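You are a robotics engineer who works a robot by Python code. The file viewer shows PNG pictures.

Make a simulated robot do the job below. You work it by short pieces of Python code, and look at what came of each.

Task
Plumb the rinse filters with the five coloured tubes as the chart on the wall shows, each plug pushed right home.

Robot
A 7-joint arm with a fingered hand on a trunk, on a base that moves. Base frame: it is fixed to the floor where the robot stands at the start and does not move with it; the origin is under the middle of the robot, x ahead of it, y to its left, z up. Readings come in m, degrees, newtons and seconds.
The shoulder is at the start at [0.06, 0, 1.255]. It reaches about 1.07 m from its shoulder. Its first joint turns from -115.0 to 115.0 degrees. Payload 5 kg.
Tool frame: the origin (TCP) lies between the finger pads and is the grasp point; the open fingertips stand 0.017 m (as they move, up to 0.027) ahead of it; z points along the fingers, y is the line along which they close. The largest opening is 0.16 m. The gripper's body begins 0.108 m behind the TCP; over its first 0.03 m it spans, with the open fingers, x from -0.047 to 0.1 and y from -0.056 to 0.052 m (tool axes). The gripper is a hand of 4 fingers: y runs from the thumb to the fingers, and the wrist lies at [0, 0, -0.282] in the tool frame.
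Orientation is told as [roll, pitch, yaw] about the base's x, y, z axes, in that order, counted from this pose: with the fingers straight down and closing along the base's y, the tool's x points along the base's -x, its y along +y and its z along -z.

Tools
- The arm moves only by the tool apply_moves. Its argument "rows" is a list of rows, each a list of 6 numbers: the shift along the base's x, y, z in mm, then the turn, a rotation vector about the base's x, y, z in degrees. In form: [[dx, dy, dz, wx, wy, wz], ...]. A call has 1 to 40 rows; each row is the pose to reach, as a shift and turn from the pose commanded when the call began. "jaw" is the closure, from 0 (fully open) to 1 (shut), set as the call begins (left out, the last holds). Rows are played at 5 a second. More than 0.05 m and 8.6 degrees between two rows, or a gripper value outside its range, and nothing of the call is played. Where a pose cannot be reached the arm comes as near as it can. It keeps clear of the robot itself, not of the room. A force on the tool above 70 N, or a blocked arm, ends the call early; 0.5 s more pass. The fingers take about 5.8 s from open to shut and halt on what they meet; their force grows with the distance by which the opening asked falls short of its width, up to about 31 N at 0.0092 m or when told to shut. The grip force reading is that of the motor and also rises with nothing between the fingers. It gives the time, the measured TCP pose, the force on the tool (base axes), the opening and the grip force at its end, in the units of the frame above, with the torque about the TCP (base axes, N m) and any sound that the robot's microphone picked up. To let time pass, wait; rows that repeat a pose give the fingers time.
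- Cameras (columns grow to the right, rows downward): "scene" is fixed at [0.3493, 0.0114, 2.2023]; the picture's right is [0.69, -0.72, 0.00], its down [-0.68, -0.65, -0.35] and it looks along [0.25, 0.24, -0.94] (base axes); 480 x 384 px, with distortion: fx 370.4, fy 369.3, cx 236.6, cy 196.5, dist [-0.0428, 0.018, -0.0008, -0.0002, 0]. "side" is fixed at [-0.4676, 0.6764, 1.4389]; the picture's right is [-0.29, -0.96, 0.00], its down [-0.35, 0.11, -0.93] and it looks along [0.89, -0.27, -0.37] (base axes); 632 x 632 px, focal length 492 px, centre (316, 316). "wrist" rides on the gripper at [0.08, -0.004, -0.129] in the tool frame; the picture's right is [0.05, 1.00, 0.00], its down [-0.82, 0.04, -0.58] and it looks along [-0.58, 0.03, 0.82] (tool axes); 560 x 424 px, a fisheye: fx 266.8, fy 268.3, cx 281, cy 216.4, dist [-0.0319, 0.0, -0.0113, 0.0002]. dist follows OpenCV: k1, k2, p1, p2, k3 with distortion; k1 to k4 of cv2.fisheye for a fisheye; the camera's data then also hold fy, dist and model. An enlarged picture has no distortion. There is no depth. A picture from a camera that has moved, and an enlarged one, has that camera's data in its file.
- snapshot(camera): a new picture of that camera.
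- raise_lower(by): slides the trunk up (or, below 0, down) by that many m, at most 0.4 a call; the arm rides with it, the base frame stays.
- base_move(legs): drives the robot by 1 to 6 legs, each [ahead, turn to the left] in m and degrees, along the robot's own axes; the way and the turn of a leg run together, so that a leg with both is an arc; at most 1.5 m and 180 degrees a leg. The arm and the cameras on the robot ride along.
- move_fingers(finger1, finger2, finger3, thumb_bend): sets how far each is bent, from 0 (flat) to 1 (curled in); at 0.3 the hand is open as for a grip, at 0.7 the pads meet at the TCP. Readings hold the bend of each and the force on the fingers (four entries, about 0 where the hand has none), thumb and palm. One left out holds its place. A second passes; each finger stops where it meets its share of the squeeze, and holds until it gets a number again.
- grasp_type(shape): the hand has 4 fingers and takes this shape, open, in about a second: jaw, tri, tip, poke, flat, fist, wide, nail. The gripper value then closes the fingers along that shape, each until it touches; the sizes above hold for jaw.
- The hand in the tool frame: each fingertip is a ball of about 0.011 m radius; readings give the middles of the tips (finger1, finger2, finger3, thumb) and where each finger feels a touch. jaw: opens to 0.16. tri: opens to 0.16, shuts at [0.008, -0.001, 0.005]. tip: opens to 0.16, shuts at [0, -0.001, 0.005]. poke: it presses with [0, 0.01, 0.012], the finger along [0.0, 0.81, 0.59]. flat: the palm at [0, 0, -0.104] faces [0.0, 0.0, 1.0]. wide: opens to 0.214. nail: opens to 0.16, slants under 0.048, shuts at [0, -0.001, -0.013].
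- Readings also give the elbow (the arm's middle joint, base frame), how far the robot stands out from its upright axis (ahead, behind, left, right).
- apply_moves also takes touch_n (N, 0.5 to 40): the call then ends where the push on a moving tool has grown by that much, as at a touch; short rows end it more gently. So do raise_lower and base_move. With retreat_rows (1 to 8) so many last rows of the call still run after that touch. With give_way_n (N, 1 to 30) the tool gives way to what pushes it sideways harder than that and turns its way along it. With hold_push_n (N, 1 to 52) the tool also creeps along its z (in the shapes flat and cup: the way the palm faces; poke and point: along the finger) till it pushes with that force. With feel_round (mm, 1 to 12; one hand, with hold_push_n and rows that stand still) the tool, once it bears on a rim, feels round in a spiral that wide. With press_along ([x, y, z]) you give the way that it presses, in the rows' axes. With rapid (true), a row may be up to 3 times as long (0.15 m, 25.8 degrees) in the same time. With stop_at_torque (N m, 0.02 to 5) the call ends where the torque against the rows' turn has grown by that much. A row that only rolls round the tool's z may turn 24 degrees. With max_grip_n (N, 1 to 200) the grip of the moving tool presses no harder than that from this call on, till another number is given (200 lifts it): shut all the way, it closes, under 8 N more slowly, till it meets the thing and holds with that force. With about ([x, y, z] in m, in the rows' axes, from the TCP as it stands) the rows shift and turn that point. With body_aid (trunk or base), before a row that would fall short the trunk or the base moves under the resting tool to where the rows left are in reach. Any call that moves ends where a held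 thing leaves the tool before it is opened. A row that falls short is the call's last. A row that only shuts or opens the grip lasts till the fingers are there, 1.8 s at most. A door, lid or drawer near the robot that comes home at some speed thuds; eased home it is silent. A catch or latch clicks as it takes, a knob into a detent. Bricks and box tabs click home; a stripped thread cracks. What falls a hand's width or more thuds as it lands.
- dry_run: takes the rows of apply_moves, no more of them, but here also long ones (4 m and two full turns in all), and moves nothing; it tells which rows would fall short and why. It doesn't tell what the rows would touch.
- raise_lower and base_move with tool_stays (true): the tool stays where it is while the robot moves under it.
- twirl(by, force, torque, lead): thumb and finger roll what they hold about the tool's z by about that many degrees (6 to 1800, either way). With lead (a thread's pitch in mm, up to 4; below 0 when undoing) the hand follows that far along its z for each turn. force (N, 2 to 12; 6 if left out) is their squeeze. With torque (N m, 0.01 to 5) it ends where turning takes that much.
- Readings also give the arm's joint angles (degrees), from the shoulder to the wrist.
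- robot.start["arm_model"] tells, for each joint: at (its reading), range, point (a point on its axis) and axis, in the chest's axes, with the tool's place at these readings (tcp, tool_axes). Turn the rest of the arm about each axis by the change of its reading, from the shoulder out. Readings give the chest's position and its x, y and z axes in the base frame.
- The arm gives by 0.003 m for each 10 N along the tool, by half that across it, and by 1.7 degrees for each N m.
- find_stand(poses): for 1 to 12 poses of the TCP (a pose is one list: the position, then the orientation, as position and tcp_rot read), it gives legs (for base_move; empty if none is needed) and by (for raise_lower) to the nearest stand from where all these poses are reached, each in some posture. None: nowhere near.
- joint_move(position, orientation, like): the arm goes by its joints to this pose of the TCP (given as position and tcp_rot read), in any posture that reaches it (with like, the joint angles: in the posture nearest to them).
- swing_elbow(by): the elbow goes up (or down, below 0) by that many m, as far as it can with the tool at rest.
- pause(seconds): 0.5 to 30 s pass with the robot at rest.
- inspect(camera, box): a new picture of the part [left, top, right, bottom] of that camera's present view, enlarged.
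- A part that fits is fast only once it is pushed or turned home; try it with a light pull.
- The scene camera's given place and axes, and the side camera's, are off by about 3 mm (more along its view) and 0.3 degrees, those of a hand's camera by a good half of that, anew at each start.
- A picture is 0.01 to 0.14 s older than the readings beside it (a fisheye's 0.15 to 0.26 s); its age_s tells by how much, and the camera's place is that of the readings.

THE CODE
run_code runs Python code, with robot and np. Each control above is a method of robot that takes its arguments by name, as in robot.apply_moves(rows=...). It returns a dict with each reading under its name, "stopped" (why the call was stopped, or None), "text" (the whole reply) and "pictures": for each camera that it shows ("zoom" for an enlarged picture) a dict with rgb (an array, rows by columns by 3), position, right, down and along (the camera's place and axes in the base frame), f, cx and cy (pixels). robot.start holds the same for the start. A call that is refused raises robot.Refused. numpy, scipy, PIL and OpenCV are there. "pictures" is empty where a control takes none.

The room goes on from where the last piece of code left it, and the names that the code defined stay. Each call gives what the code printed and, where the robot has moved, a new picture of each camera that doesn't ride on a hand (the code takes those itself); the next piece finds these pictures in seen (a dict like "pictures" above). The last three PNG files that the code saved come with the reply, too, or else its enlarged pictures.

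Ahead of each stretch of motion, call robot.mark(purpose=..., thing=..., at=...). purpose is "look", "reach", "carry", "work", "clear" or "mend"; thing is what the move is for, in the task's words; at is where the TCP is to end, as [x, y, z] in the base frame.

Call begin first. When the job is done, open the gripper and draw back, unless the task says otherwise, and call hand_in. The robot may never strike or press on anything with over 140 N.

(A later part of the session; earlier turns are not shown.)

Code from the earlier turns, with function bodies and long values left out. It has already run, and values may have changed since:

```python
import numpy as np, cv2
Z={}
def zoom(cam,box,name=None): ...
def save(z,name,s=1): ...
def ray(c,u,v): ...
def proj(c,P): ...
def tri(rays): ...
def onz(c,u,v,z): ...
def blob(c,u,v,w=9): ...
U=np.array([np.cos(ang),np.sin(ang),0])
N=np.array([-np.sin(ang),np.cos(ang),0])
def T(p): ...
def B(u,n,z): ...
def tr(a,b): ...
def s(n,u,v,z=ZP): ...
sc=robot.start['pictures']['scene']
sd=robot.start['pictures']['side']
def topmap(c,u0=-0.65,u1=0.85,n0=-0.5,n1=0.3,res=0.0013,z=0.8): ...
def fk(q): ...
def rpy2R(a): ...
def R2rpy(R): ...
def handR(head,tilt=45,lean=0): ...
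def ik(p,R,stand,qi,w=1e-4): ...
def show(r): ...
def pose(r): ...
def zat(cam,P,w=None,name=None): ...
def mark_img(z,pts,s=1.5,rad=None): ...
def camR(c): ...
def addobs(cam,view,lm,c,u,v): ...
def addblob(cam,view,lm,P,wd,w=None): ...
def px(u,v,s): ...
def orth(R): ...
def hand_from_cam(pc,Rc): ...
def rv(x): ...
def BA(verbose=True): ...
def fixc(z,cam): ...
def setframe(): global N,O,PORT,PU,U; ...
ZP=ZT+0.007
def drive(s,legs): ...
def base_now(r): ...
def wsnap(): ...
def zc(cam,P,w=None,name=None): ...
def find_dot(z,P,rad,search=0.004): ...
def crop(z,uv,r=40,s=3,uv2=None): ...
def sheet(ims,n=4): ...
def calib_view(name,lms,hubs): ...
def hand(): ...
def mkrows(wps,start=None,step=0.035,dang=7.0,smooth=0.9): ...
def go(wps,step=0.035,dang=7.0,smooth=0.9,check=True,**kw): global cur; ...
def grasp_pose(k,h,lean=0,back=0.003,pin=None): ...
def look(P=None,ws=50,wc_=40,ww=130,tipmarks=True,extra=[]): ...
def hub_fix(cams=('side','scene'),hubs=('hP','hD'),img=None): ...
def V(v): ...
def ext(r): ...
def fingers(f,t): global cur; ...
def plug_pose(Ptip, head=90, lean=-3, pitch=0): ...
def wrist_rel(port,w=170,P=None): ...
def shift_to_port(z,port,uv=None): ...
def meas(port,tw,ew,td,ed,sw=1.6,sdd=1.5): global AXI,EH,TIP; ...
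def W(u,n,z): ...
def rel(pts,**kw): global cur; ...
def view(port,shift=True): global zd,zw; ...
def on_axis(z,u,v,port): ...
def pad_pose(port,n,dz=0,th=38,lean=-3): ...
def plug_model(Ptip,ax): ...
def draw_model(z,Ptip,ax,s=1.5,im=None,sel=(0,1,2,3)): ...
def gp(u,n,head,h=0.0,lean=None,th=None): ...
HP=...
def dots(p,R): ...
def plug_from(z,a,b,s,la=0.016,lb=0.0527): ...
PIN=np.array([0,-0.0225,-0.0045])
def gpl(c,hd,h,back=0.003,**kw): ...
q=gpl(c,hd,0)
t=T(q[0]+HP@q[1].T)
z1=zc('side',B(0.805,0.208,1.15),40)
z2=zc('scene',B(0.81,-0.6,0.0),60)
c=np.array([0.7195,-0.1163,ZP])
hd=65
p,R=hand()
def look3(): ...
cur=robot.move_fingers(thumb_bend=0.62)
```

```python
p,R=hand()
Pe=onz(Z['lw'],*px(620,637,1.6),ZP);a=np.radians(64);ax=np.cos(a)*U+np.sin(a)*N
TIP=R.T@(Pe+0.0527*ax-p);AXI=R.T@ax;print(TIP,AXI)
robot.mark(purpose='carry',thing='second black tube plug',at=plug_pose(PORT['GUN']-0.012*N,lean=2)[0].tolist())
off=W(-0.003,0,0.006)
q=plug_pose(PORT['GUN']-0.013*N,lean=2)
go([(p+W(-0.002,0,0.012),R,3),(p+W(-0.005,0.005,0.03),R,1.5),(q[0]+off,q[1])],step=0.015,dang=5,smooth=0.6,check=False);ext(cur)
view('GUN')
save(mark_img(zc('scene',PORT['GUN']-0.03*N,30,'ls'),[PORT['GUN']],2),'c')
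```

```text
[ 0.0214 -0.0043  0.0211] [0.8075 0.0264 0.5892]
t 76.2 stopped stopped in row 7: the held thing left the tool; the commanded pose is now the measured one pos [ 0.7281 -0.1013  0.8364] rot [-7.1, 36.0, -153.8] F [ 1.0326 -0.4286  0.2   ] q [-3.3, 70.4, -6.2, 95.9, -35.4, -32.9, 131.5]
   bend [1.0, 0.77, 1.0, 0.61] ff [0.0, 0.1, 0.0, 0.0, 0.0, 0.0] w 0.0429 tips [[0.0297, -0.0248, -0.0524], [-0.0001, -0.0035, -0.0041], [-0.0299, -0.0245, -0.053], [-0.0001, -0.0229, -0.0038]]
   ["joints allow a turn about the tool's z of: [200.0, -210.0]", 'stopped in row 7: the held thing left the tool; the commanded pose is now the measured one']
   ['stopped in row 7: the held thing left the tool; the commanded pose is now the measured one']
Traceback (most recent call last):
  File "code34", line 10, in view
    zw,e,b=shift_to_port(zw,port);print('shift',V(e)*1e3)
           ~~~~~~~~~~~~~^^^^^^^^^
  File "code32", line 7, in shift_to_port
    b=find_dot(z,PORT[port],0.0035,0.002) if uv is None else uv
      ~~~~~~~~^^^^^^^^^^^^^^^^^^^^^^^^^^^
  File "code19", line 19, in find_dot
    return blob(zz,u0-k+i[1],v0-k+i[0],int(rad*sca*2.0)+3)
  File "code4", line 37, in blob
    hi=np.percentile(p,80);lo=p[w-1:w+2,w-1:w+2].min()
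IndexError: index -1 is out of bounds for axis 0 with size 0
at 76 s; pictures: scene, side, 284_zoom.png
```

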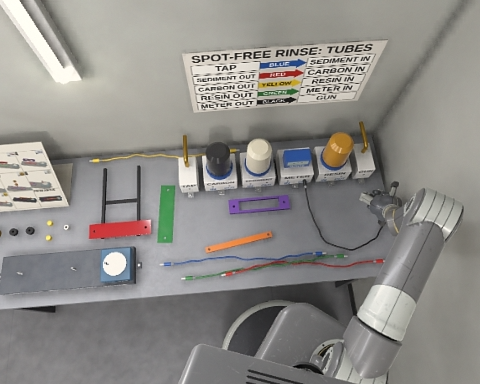

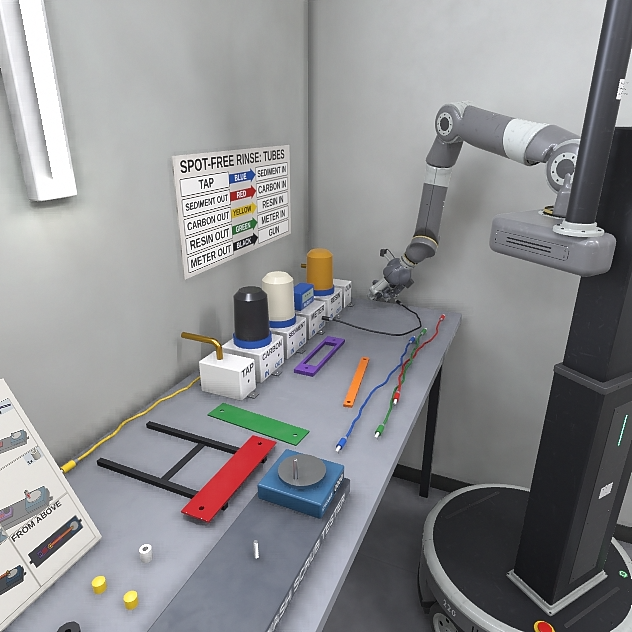

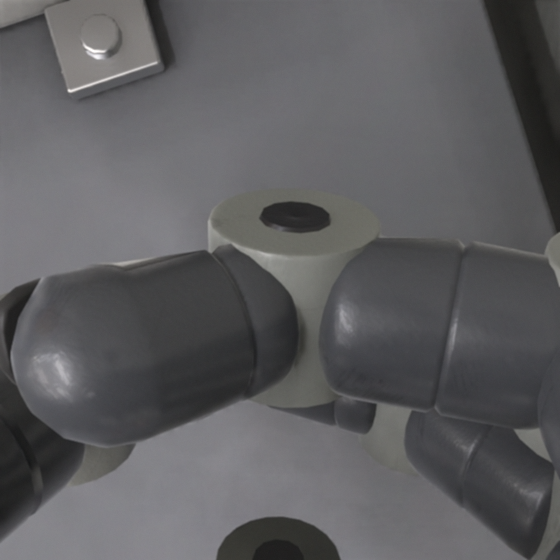

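```python
save(mark_img(zc('side',B(0.76,-0.14,ZP),50,'ld'),[],1.5),'a')
Z['lw']=fixc(wsnap(),'wrist');save(mark_img(Z['lw'],[],2),'b')
save(mark_img(zc('scene',B(0.74,-0.16,ZP),70,'ls'),[],2),'c')
```

```text
at 76 s; pictures: a.png, b.png, c.png
```

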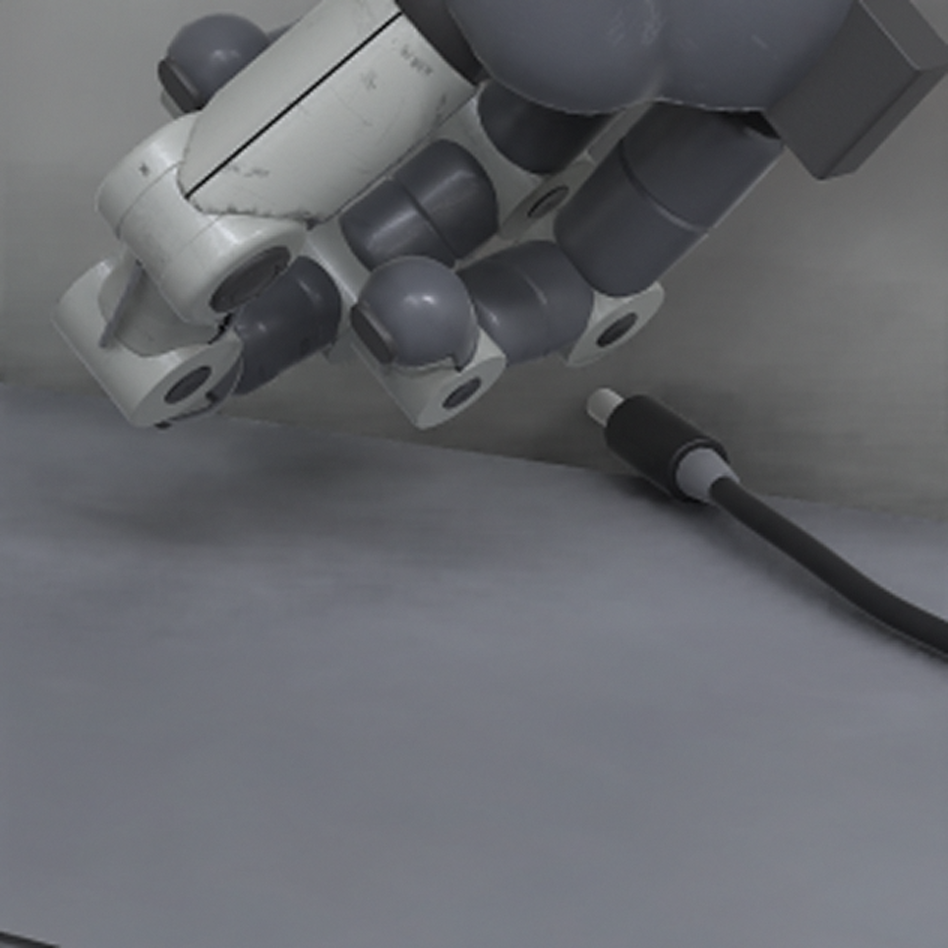

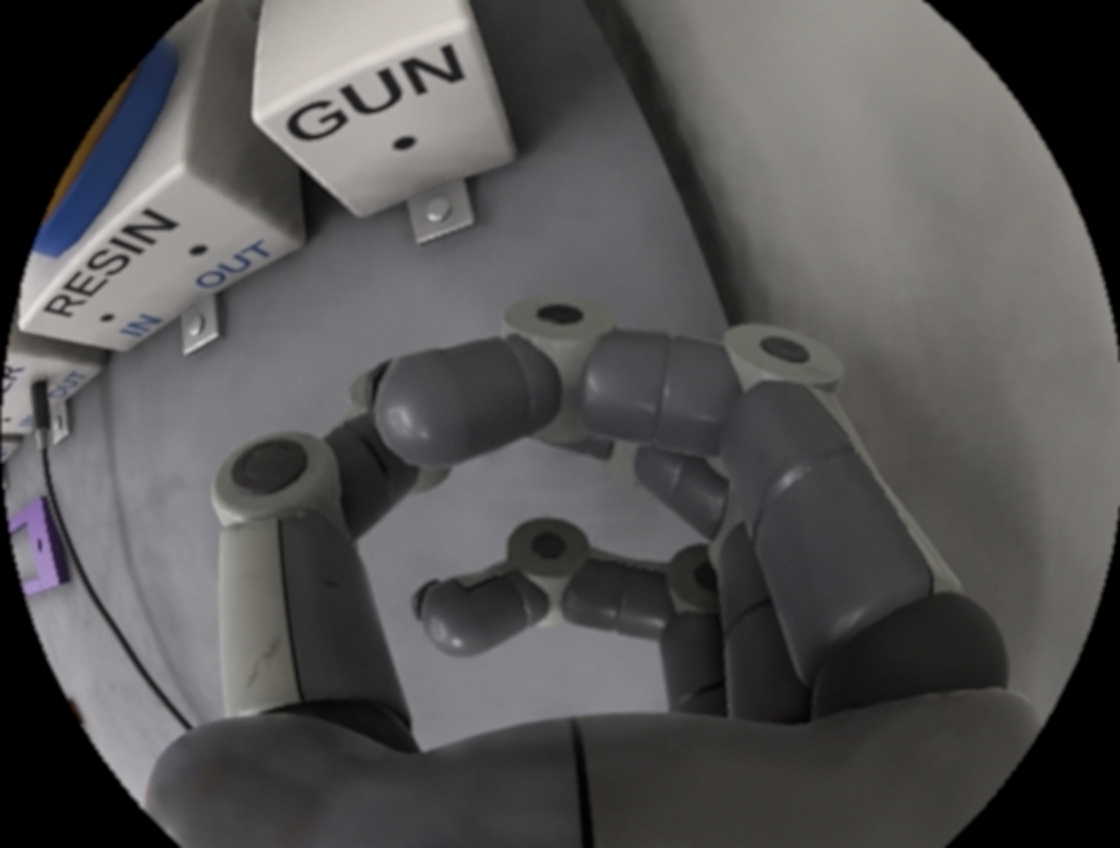

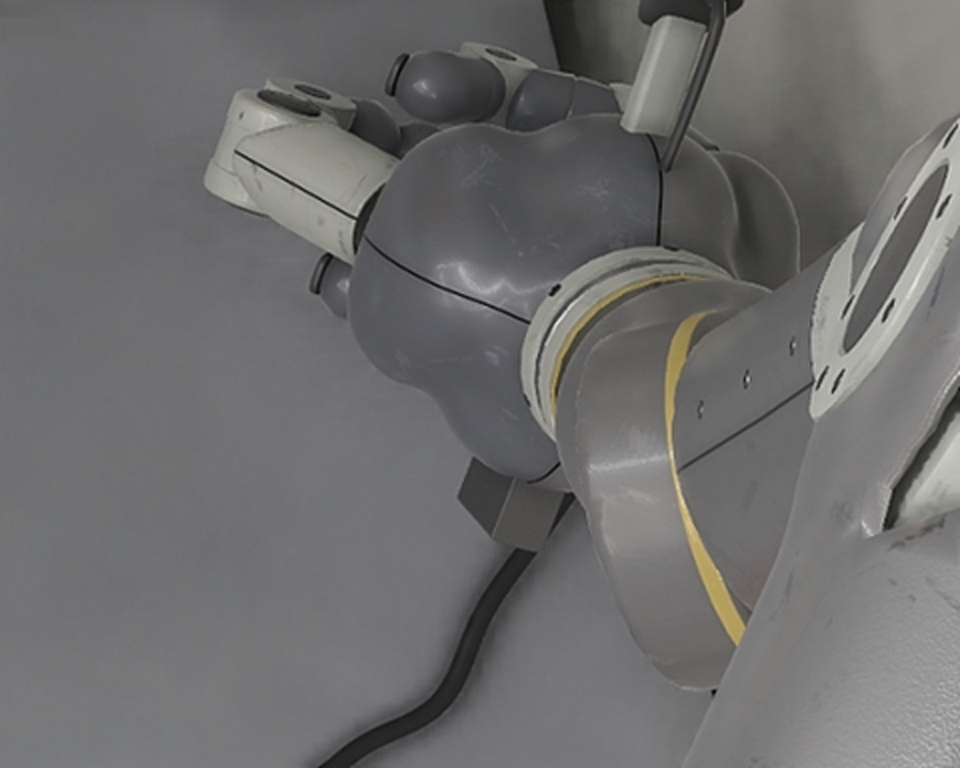

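```python
c,hd=plug_from(Z['ld'],(596,401),(722,488),1.5,0.0,0.0527)
tp=np.array([T(onz(Z['ld'],*px(*q,1.5),0.8035)) for q in [(800,552),(880,612),(947,640)]]);print(tp)
print(np.array([T(onz(Z['ls'],*px(*q,2),0.8035)) for q in [(568,502),(518,556),(478,615),(455,685),(420,718),(330,764)]]))
```

```text
centre [ 0.788  -0.1709  0.8065] head 43.020052164754105 len err -0.00044472530669559945
[[ 0.7507 -0.2075  0.8035]
 [ 0.7257 -0.2292  0.8035]
 [ 0.7166 -0.2442  0.8035]]
[[ 0.7603 -0.1983  0.8035]
 [ 0.7422 -0.2131  0.8035]
 [ 0.7267 -0.2295  0.8035]
 [ 0.7155 -0.2493  0.8035]
 [ 0.7033 -0.258   0.8035]
 [ 0.6747 -0.269   0.8035]]
at 76 s; pictures: none, as the robot has not moved
```

```python
robot.mark(purpose='mend',thing='second black tube plug',at=gp(0.64,-0.168,72)[0].tolist())
cur=robot.move_fingers(thumb_bend=0.465);show(cur)
go([gp(0.725,-0.19,50,0.028,lean=9),gp(0.7365,-0.2215,43,0.016,lean=9)],step=0.025,check=False)
go([gp(0.7365,-0.2215,43,0.004,lean=9),(*gp(0.7365,-0.2215,43,-0.004,lean=9),1.5)],step=0.005,check=False,touch_n=3.0);ext(cur)
p,R=hand();print(T(p+R@PIN));hz=T(p+R@PIN)[2]-0.8128
look3()
```

```text
t 77.1 stopped None pos [ 0.7284 -0.1015  0.8366] rot [-7.1, 36.1, -153.9] F [-0.4886  0.106  -0.3   ] q [-3.2, 70.4, -6.2, 96.0, -35.4, -33.0, 131.4]
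   bend [1.0, 0.79, 1.0, 0.42] ff [0.0, 0.1, 0.1, 0.0, 0.0, 0.0] w 0.0495 tips [[0.0297, -0.0248, -0.0524], [-0.0006, -0.0073, -0.0057], [-0.0299, -0.0245, -0.053], [0.0009, -0.0489, -0.001]]
t 79.2 stopped None pos [ 0.7524 -0.2361  0.8227] rot [-11.2, 35.4, 175.8] F [-0.5345 -1.5213 -0.6   ] q [-2.3, 69.8, -9.4, 112.8, -1.5, -47.1, 130.9]
   bend [1.0, 0.79, 1.0, 0.42] ff [0.1, 0.1, 0.0, 0.1, 0.0, 0.0] w 0.0495 tips [[0.0297, -0.0248, -0.0524], [-0.0006, -0.0073, -0.0057], [-0.0299, -0.0245, -0.053], [-0.0006, -0.0481, -0.0013]]
   ["joints allow a turn about the tool's z of: [160.0, -160.0]"]
t 80.8 stopped stopped in row 6: the force on the tool changed by as much as was asked; the commanded pose now lies on the row's line, as far along as the tool got pos [ 0.755  -0.2359  0.8073] rot [-11.2, 35.4, 175.8] F [0.3125 0.4029 0.6   ] q [-1.8, 72.0, -8.9, 110.7, -1.1, -47.3, 130.4]
   bend [1.0, 0.79, 1.0, 0.44] ff [0.0, 0.0, 0.1, 0.0, 0.0, 0.0] w 0.047 tips [[0.0297, -0.0248, -0.0524], [-0.0006, -0.0073, -0.0057], [-0.0299, -0.0245, -0.053], [0.0002, -0.0459, -0.0038]]
   ["joints allow a turn about the tool's z of: [160.0, -160.0]", "stopped in row 6: the force on the tool changed by as much as was asked; the commanded pose now lies on the row's line, as far along as the tool got"]
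   ["stopped in row 6: the force on the tool changed by as much as was asked; the commanded pose now lies on the row's line, as far along as the tool got"]
[ 0.7378 -0.2216  0.8136]
at 81 s; pictures: scene, side, a.png, b.png, c.png
```

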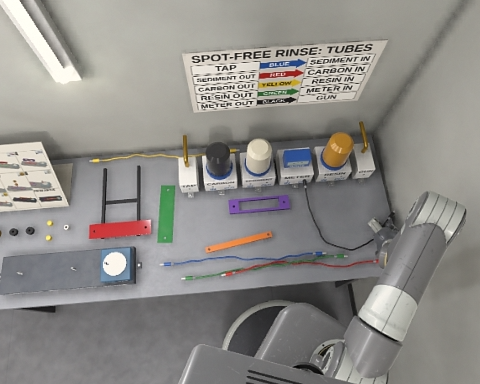

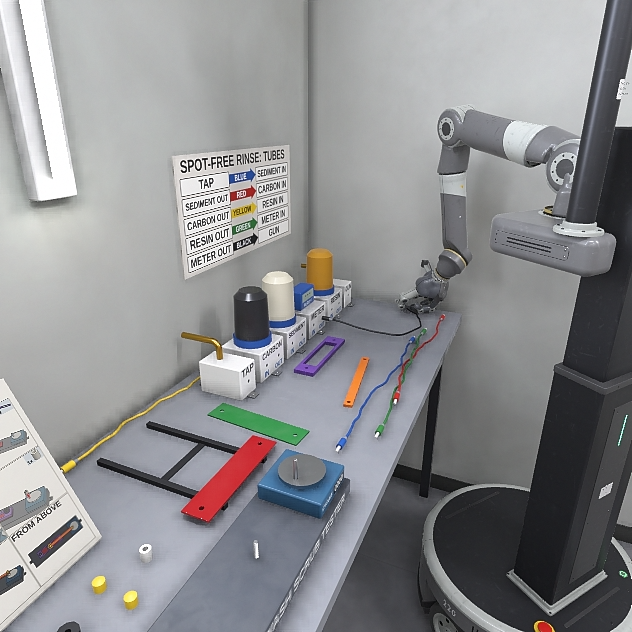

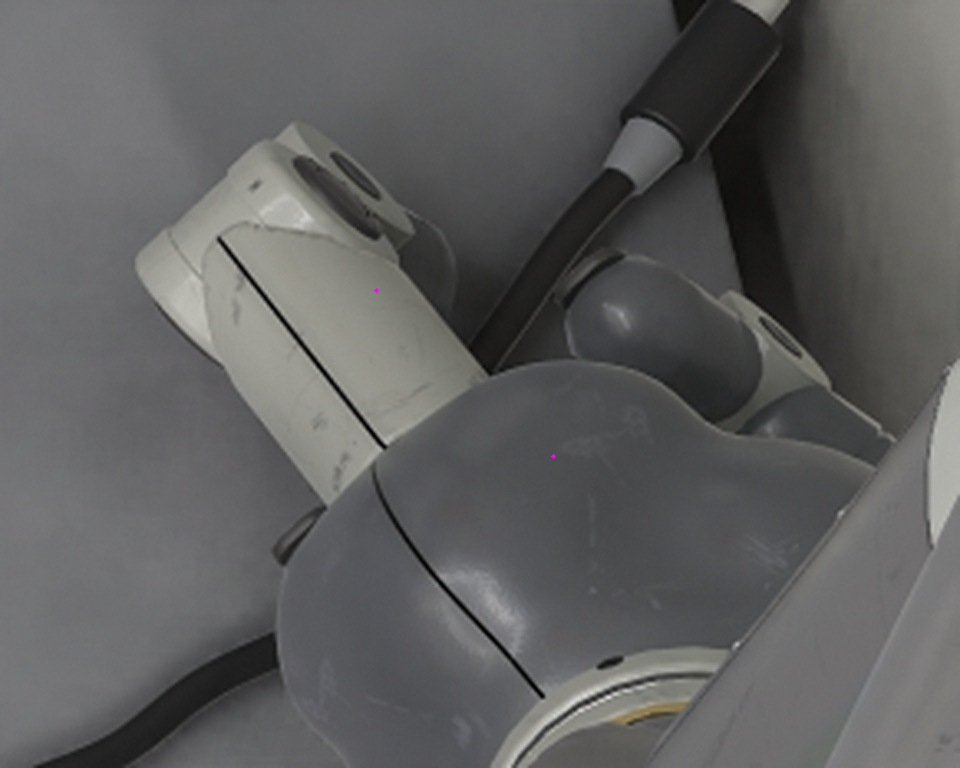

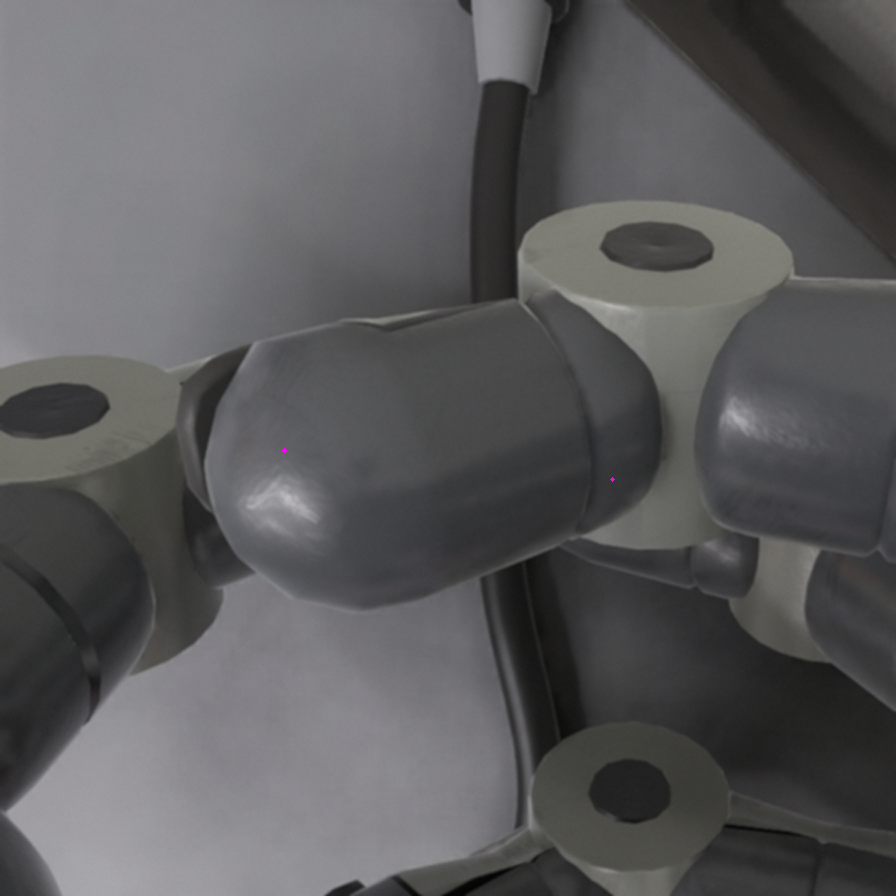

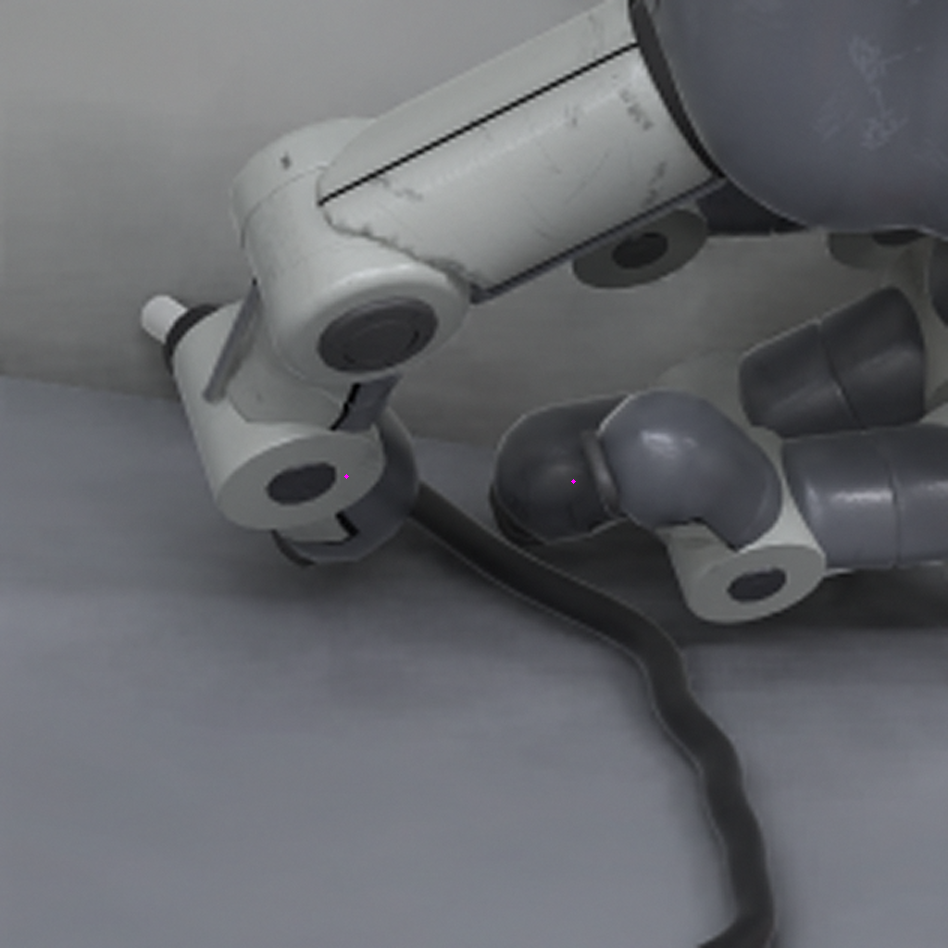

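```python
go([gp(0.69,-0.205,56,hz,lean=9.5),gp(0.64,-0.18,72,hz,lean=9.5)],step=0.015,dang=4.5,check=False);ext(cur)
p,R=hand();f=W(0.3,0.95,0)
save(mark_img(zc('scene',p+R@PIN,70,'ls'),dots(p,R),2),'a')
save(mark_img(zc('wrist',p+R@PIN+0.025*f,220,'lw'),dots(p,R),1.6),'b')
```

```text
t 83.0 stopped None pos [ 0.6624 -0.1847  0.8064] rot [-11.9, 35.2, -156.1] F [ 0.7505 -0.4083  0.5   ] q [-3.5, 72.0, -7.4, 109.4, -24.1, -48.8, 127.2]
   bend [1.0, 0.79, 1.0, 0.45] ff [0.0, 0.1, 0.0, 0.0, 0.0, 0.0] w 0.0468 tips [[0.0297, -0.0248, -0.0524], [-0.0006, -0.0073, -0.0057], [-0.0299, -0.0245, -0.053], [0.0002, -0.0459, -0.0038]]
   ["joints allow a turn about the tool's z of: [190.0, -180.0]"]
at 83 s; pictures: scene, side, a.png, b.png
```

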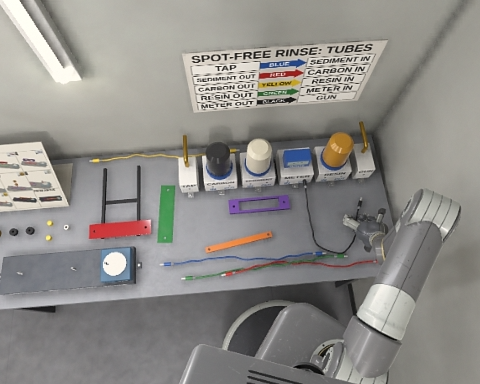

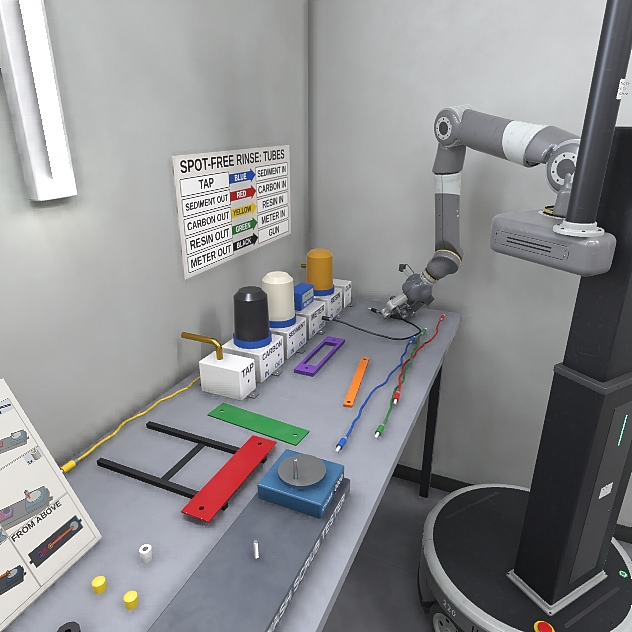

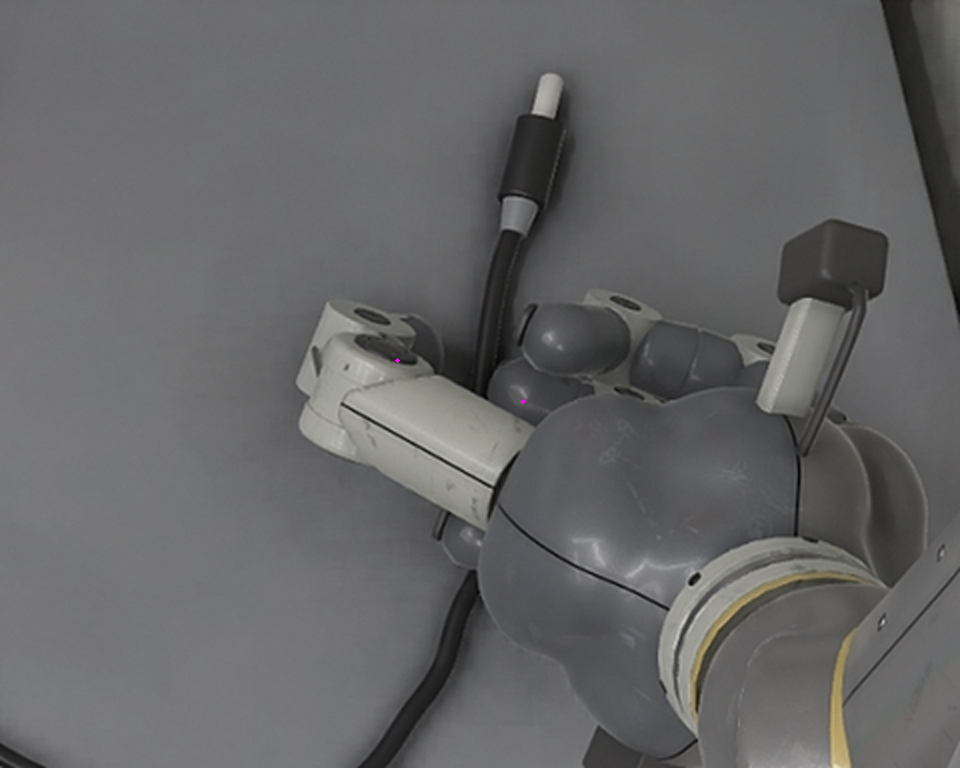

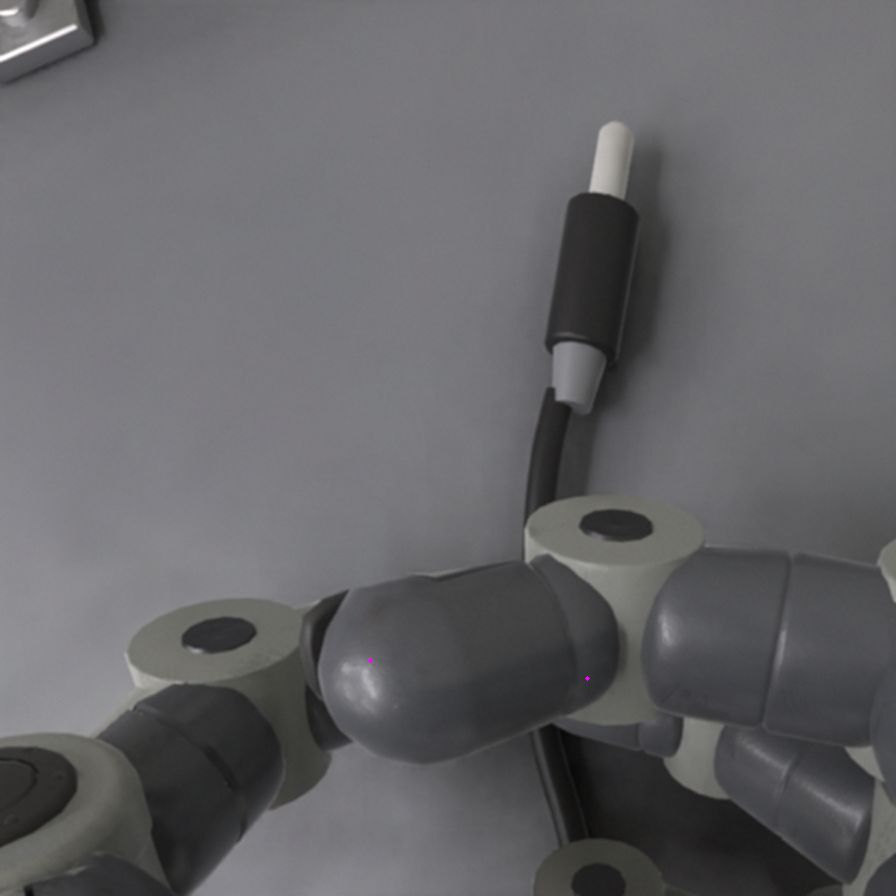

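```python
plug_from(Z['ls'],(552,74),(513,234),2,0.0,0.0527)
robot.mark(purpose='reach',thing='second black tube plug',at=gp(0.70,-0.12,66)[0].tolist())
rel([(4,0,0),(9,0,1),(14,1,4),(19,5,9),(24,12,16),(27,18,20)])
p,R=hand()
save(mark_img(zc('scene',p+R@PIN,70,'ls'),dots(p,R),2),'a')
save(mark_img(zc('wrist',p+R@PIN+0.025*f,220,'lw'),dots(p,R),1.6),'b')
```

```text
centre [ 0.6731 -0.1115  0.8065] head 65.8473522124632 len err 0.00030251139927198883
t 84.7 stopped None pos [ 0.6903 -0.1644  0.8263] rot [-12.0, 35.2, -156.2] F [-0.2416  0.5845 -0.6   ] q [-2.1, 69.8, -7.7, 106.3, -31.2, -44.3, 131.4]
   bend [1.0, 0.79, 1.0, 0.45] ff [0.1, 0.1, 0.0, 0.0, 0.0, 0.0] w 0.0468 tips [[0.0297, -0.0248, -0.0524], [-0.0006, -0.0073, -0.0057], [-0.0299, -0.0245, -0.053], [0.0002, -0.0459, -0.0038]]
at 85 s; pictures: scene, side, a.png, b.png
```

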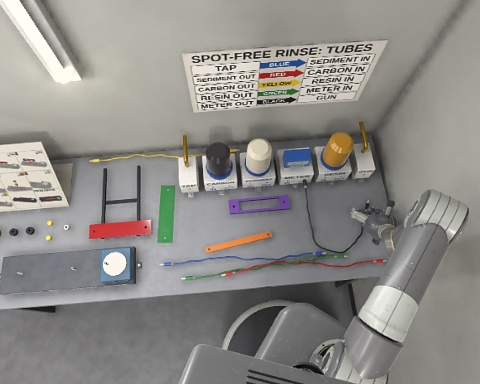

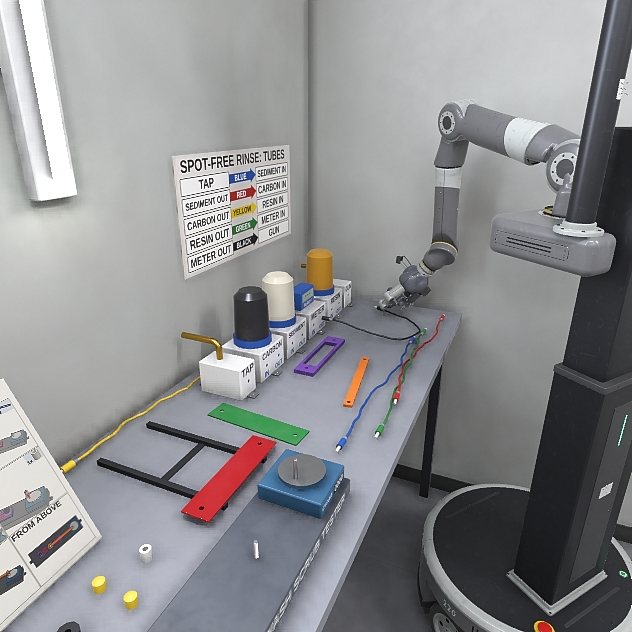

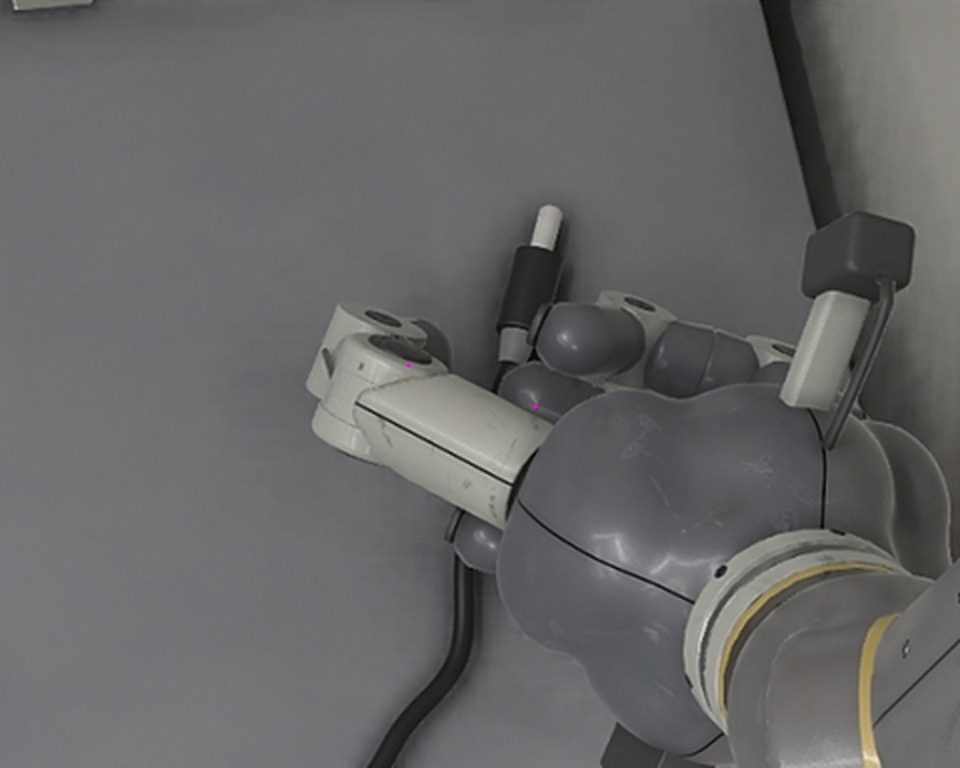

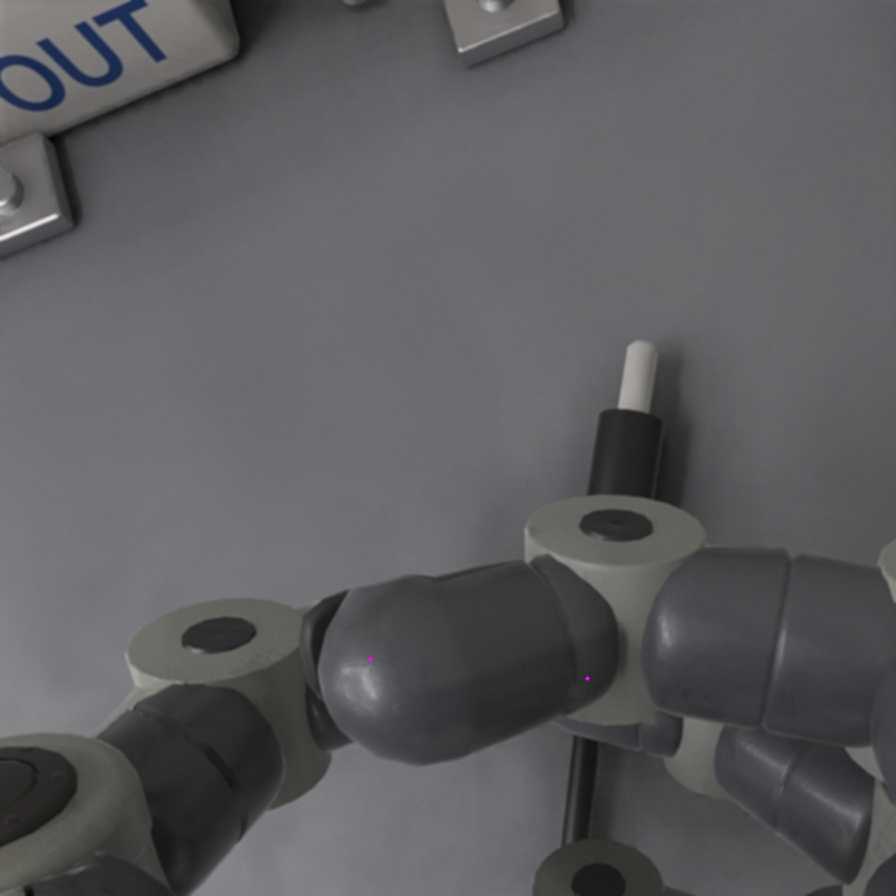

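```python
c,hd=plug_from(Z['ls'],(551,206),(512,364),2,0.0,0.0527)
tw=T(onz(Z['lw'],*px(643,347,1.6),ZP));ts=T(onz(Z['ls'],*px(551,207,2),ZP));print('wrist-scene',(tw-ts)*1e3)
c=c+(tw-ts)
LEAN=2.5;PIN=np.array([0,-0.0212,-0.003])
fingers(0.755,0.48)
def touch_down(c,hd,back=0.002,via=[]):
    go(via+[(*gpl(c,hd,0.017,back),0.7),gpl(c,hd,0.005,back),(*gpl(c,hd,-0.004,back),1.3)],step=0.005,smooth=0.6,check=False,touch_n=3.0);ext(cur)
    p,R=hand();print('pinch at',T(p+R@PIN))
touch_down(c,hd)
look3()
```

```text
centre [ 0.6987 -0.125   0.8065] head 65.33048989177173 len err -0.00041043883770299633
wrist-scene [-0.9046 -2.0678  0.    ]
t 86.2 stopped None pos [ 0.6908 -0.1659  0.8265] rot [-12.0, 35.2, -156.2] F [-0.7154 -0.0904  0.5   ] q [-2.1, 69.8, -7.7, 106.2, -31.3, -44.3, 131.4]
   bend [1.0, 0.75, 1.0, 0.43] ff [0.0, 0.0, 0.0, 0.0, 0.0, 0.0] w 0.0476 tips [[0.0297, -0.0248, -0.0524], [0.0004, -0.0007, -0.0011], [-0.0299, -0.0245, -0.053], [0.0001, -0.0447, -0.0027]]
   ['mean force: [-0.11, -0.29, 0.14]']
   gf 0.1
t 89.3 stopped stopped in row 11: the force on the tool changed by as much as was asked; the commanded pose now lies on the row's line, as far along as the tool got pos [ 0.7148 -0.1352  0.8121] rot [-3.4, 36.2, -157.4] F [-0.625  -0.8059  0.1   ] q [-10.4, 72.5, -11.4, 101.6, -16.1, -39.0, 126.0]
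   bend [1.0, 0.75, 1.0, 0.47] ff [0.0, 0.0, 0.0, 0.0, 0.0, 0.0] w 0.0445 tips [[0.0297, -0.0248, -0.0524], [0.0004, -0.0007, -0.0011], [-0.0299, -0.0245, -0.053], [-0.0008, -0.0424, -0.0053]]
   ["joints allow a turn about the tool's z of: [180.0, -160.0]", "stopped in row 11: the force on the tool changed by as much as was asked; the commanded pose now lies on the row's line, as far along as the tool got"]
   ["stopped in row 11: the force on the tool changed by as much as was asked; the commanded pose now lies on the row's line, as far along as the tool got"]
pinch at [ 0.6947 -0.1295  0.815 ]
at 89 s; pictures: scene, side, a.png, b.png, c.png
```

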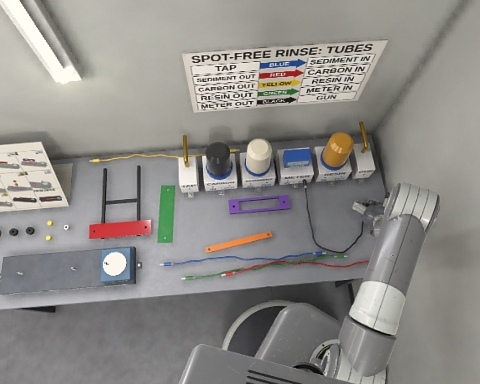

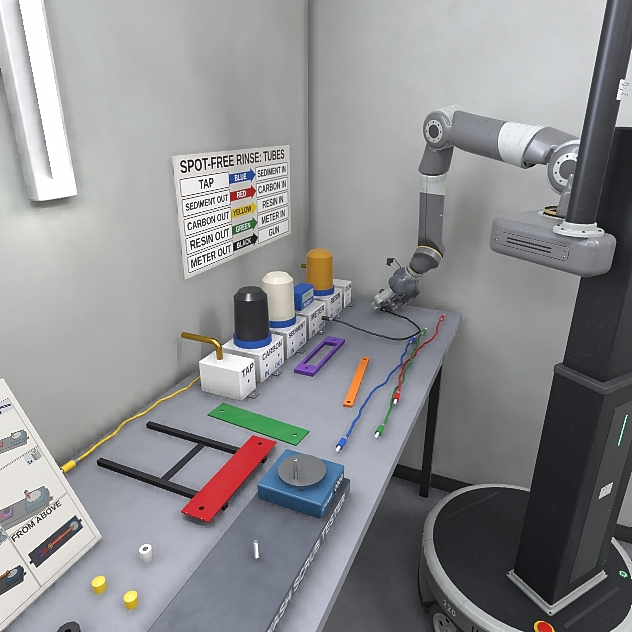

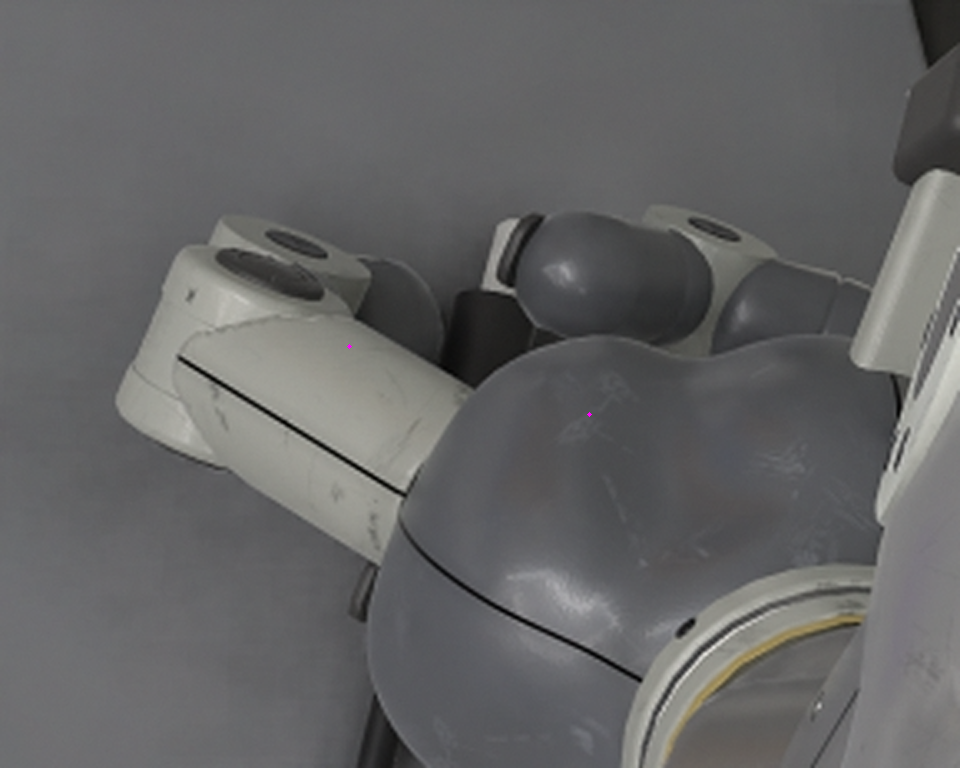

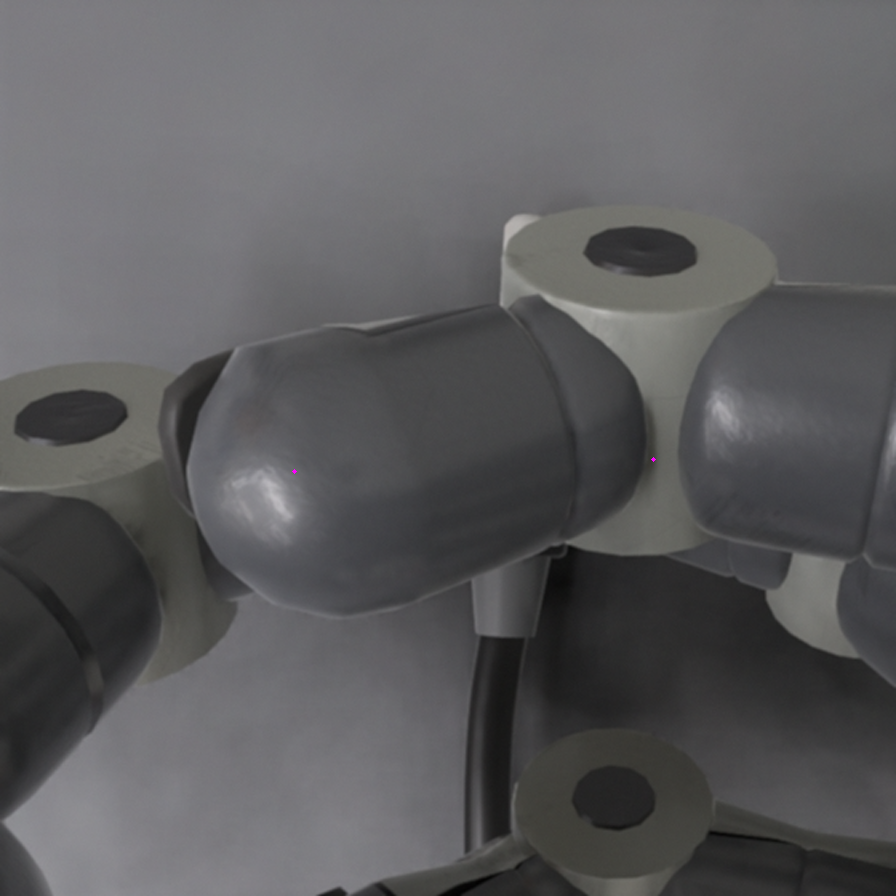

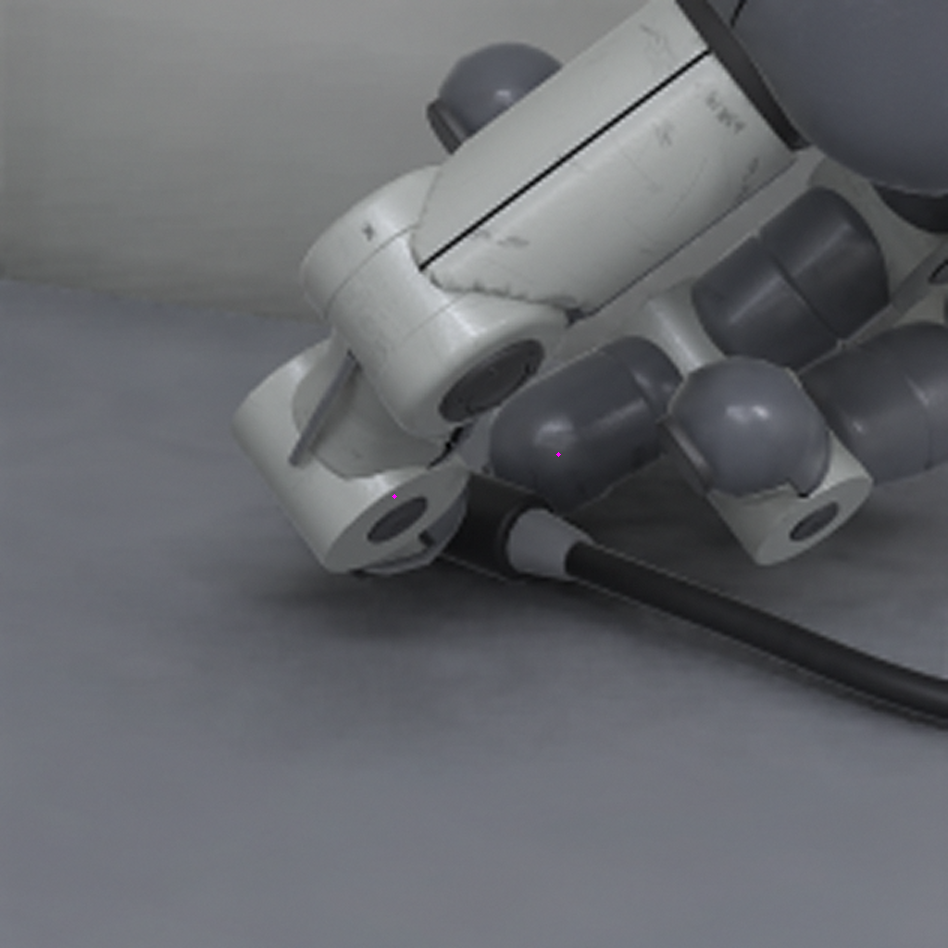

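```python
rel([(0.5,0,-4.5)])
fingers(0.79,0.555)
robot.mark(purpose='carry',thing='second black tube plug',at=(PORT['GUN']+W(0.016,-0.04,0.008)).tolist())
if min(cur['finger forces'][1],cur['finger forces'][4])>4:
    rel([(0,0,4),(0,1,9),(0,3,14)])
look3()
```

```text
t 90.0 stopped None pos [ 0.718  -0.1359  0.811 ] rot [-3.3, 36.4, -157.3] F [ 1.1028 -1.4261  5.5   ] q [-10.3, 72.9, -11.3, 101.2, -15.9, -39.1, 125.8]
   bend [1.0, 0.75, 1.0, 0.48] ff [0.0, 4.8, 0.0, 0.0, 0.9, 0.0] w 0.0446 tips [[0.0297, -0.0248, -0.0524], [0.0, -0.0008, -0.0024], [-0.0299, -0.0245, -0.053], [-0.0008, -0.0424, -0.0053]]
   ['touch: [-, [-0.0062, -0.0063, 0.0087], -, [-0.0084, -0.0376, 0.01]]']
t 91.3 stopped None pos [ 0.7174 -0.1353  0.809 ] rot [-3.4, 36.2, -157.4] F [1.3755 0.3975 1.5   ] q [-10.3, 73.0, -11.2, 101.1, -15.9, -39.0, 125.9]
   bend [1.0, 0.78, 1.0, 0.44] ff [0.0, 6.8, 0.1, 0.0, 6.7, 0.1] w 0.0413 tips [[0.0297, -0.0248, -0.0524], [0.0003, -0.0043, -0.0069], [-0.0299, -0.0245, -0.053], [-0.0006, -0.0328, -0.0061]]
   ['mean force: [-0.08, 0.69, 4.21]', 'touch: [-, [-0.0023, -0.0113, 0.0001], -, [-0.0019, -0.0234, -0.0018]]']
   gf 7.3
t 92.3 stopped None pos [ 0.7171 -0.1321  0.8234] rot [-3.3, 36.3, -157.4] F [-0.2922 -0.1208 -0.4   ] q [-10.1, 70.9, -11.0, 102.4, -16.8, -38.1, 125.7]
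   bend [1.0, 0.78, 1.0, 0.53] ff [0.1, 6.2, 0.1, 0.1, 6.0, 0.0] w 0.0415 tips [[0.0297, -0.0248, -0.0524], [-0.0005, -0.0054, -0.0068], [-0.0299, -0.0245, -0.053], [-0.0006, -0.0328, -0.0061]]
   ['touch: [-, [-0.0026, -0.0116, 0.002], -, [-0.0027, -0.0242, -0.0023]]']
at 92 s; pictures: scene, side, a.png, b.png, c.png
```

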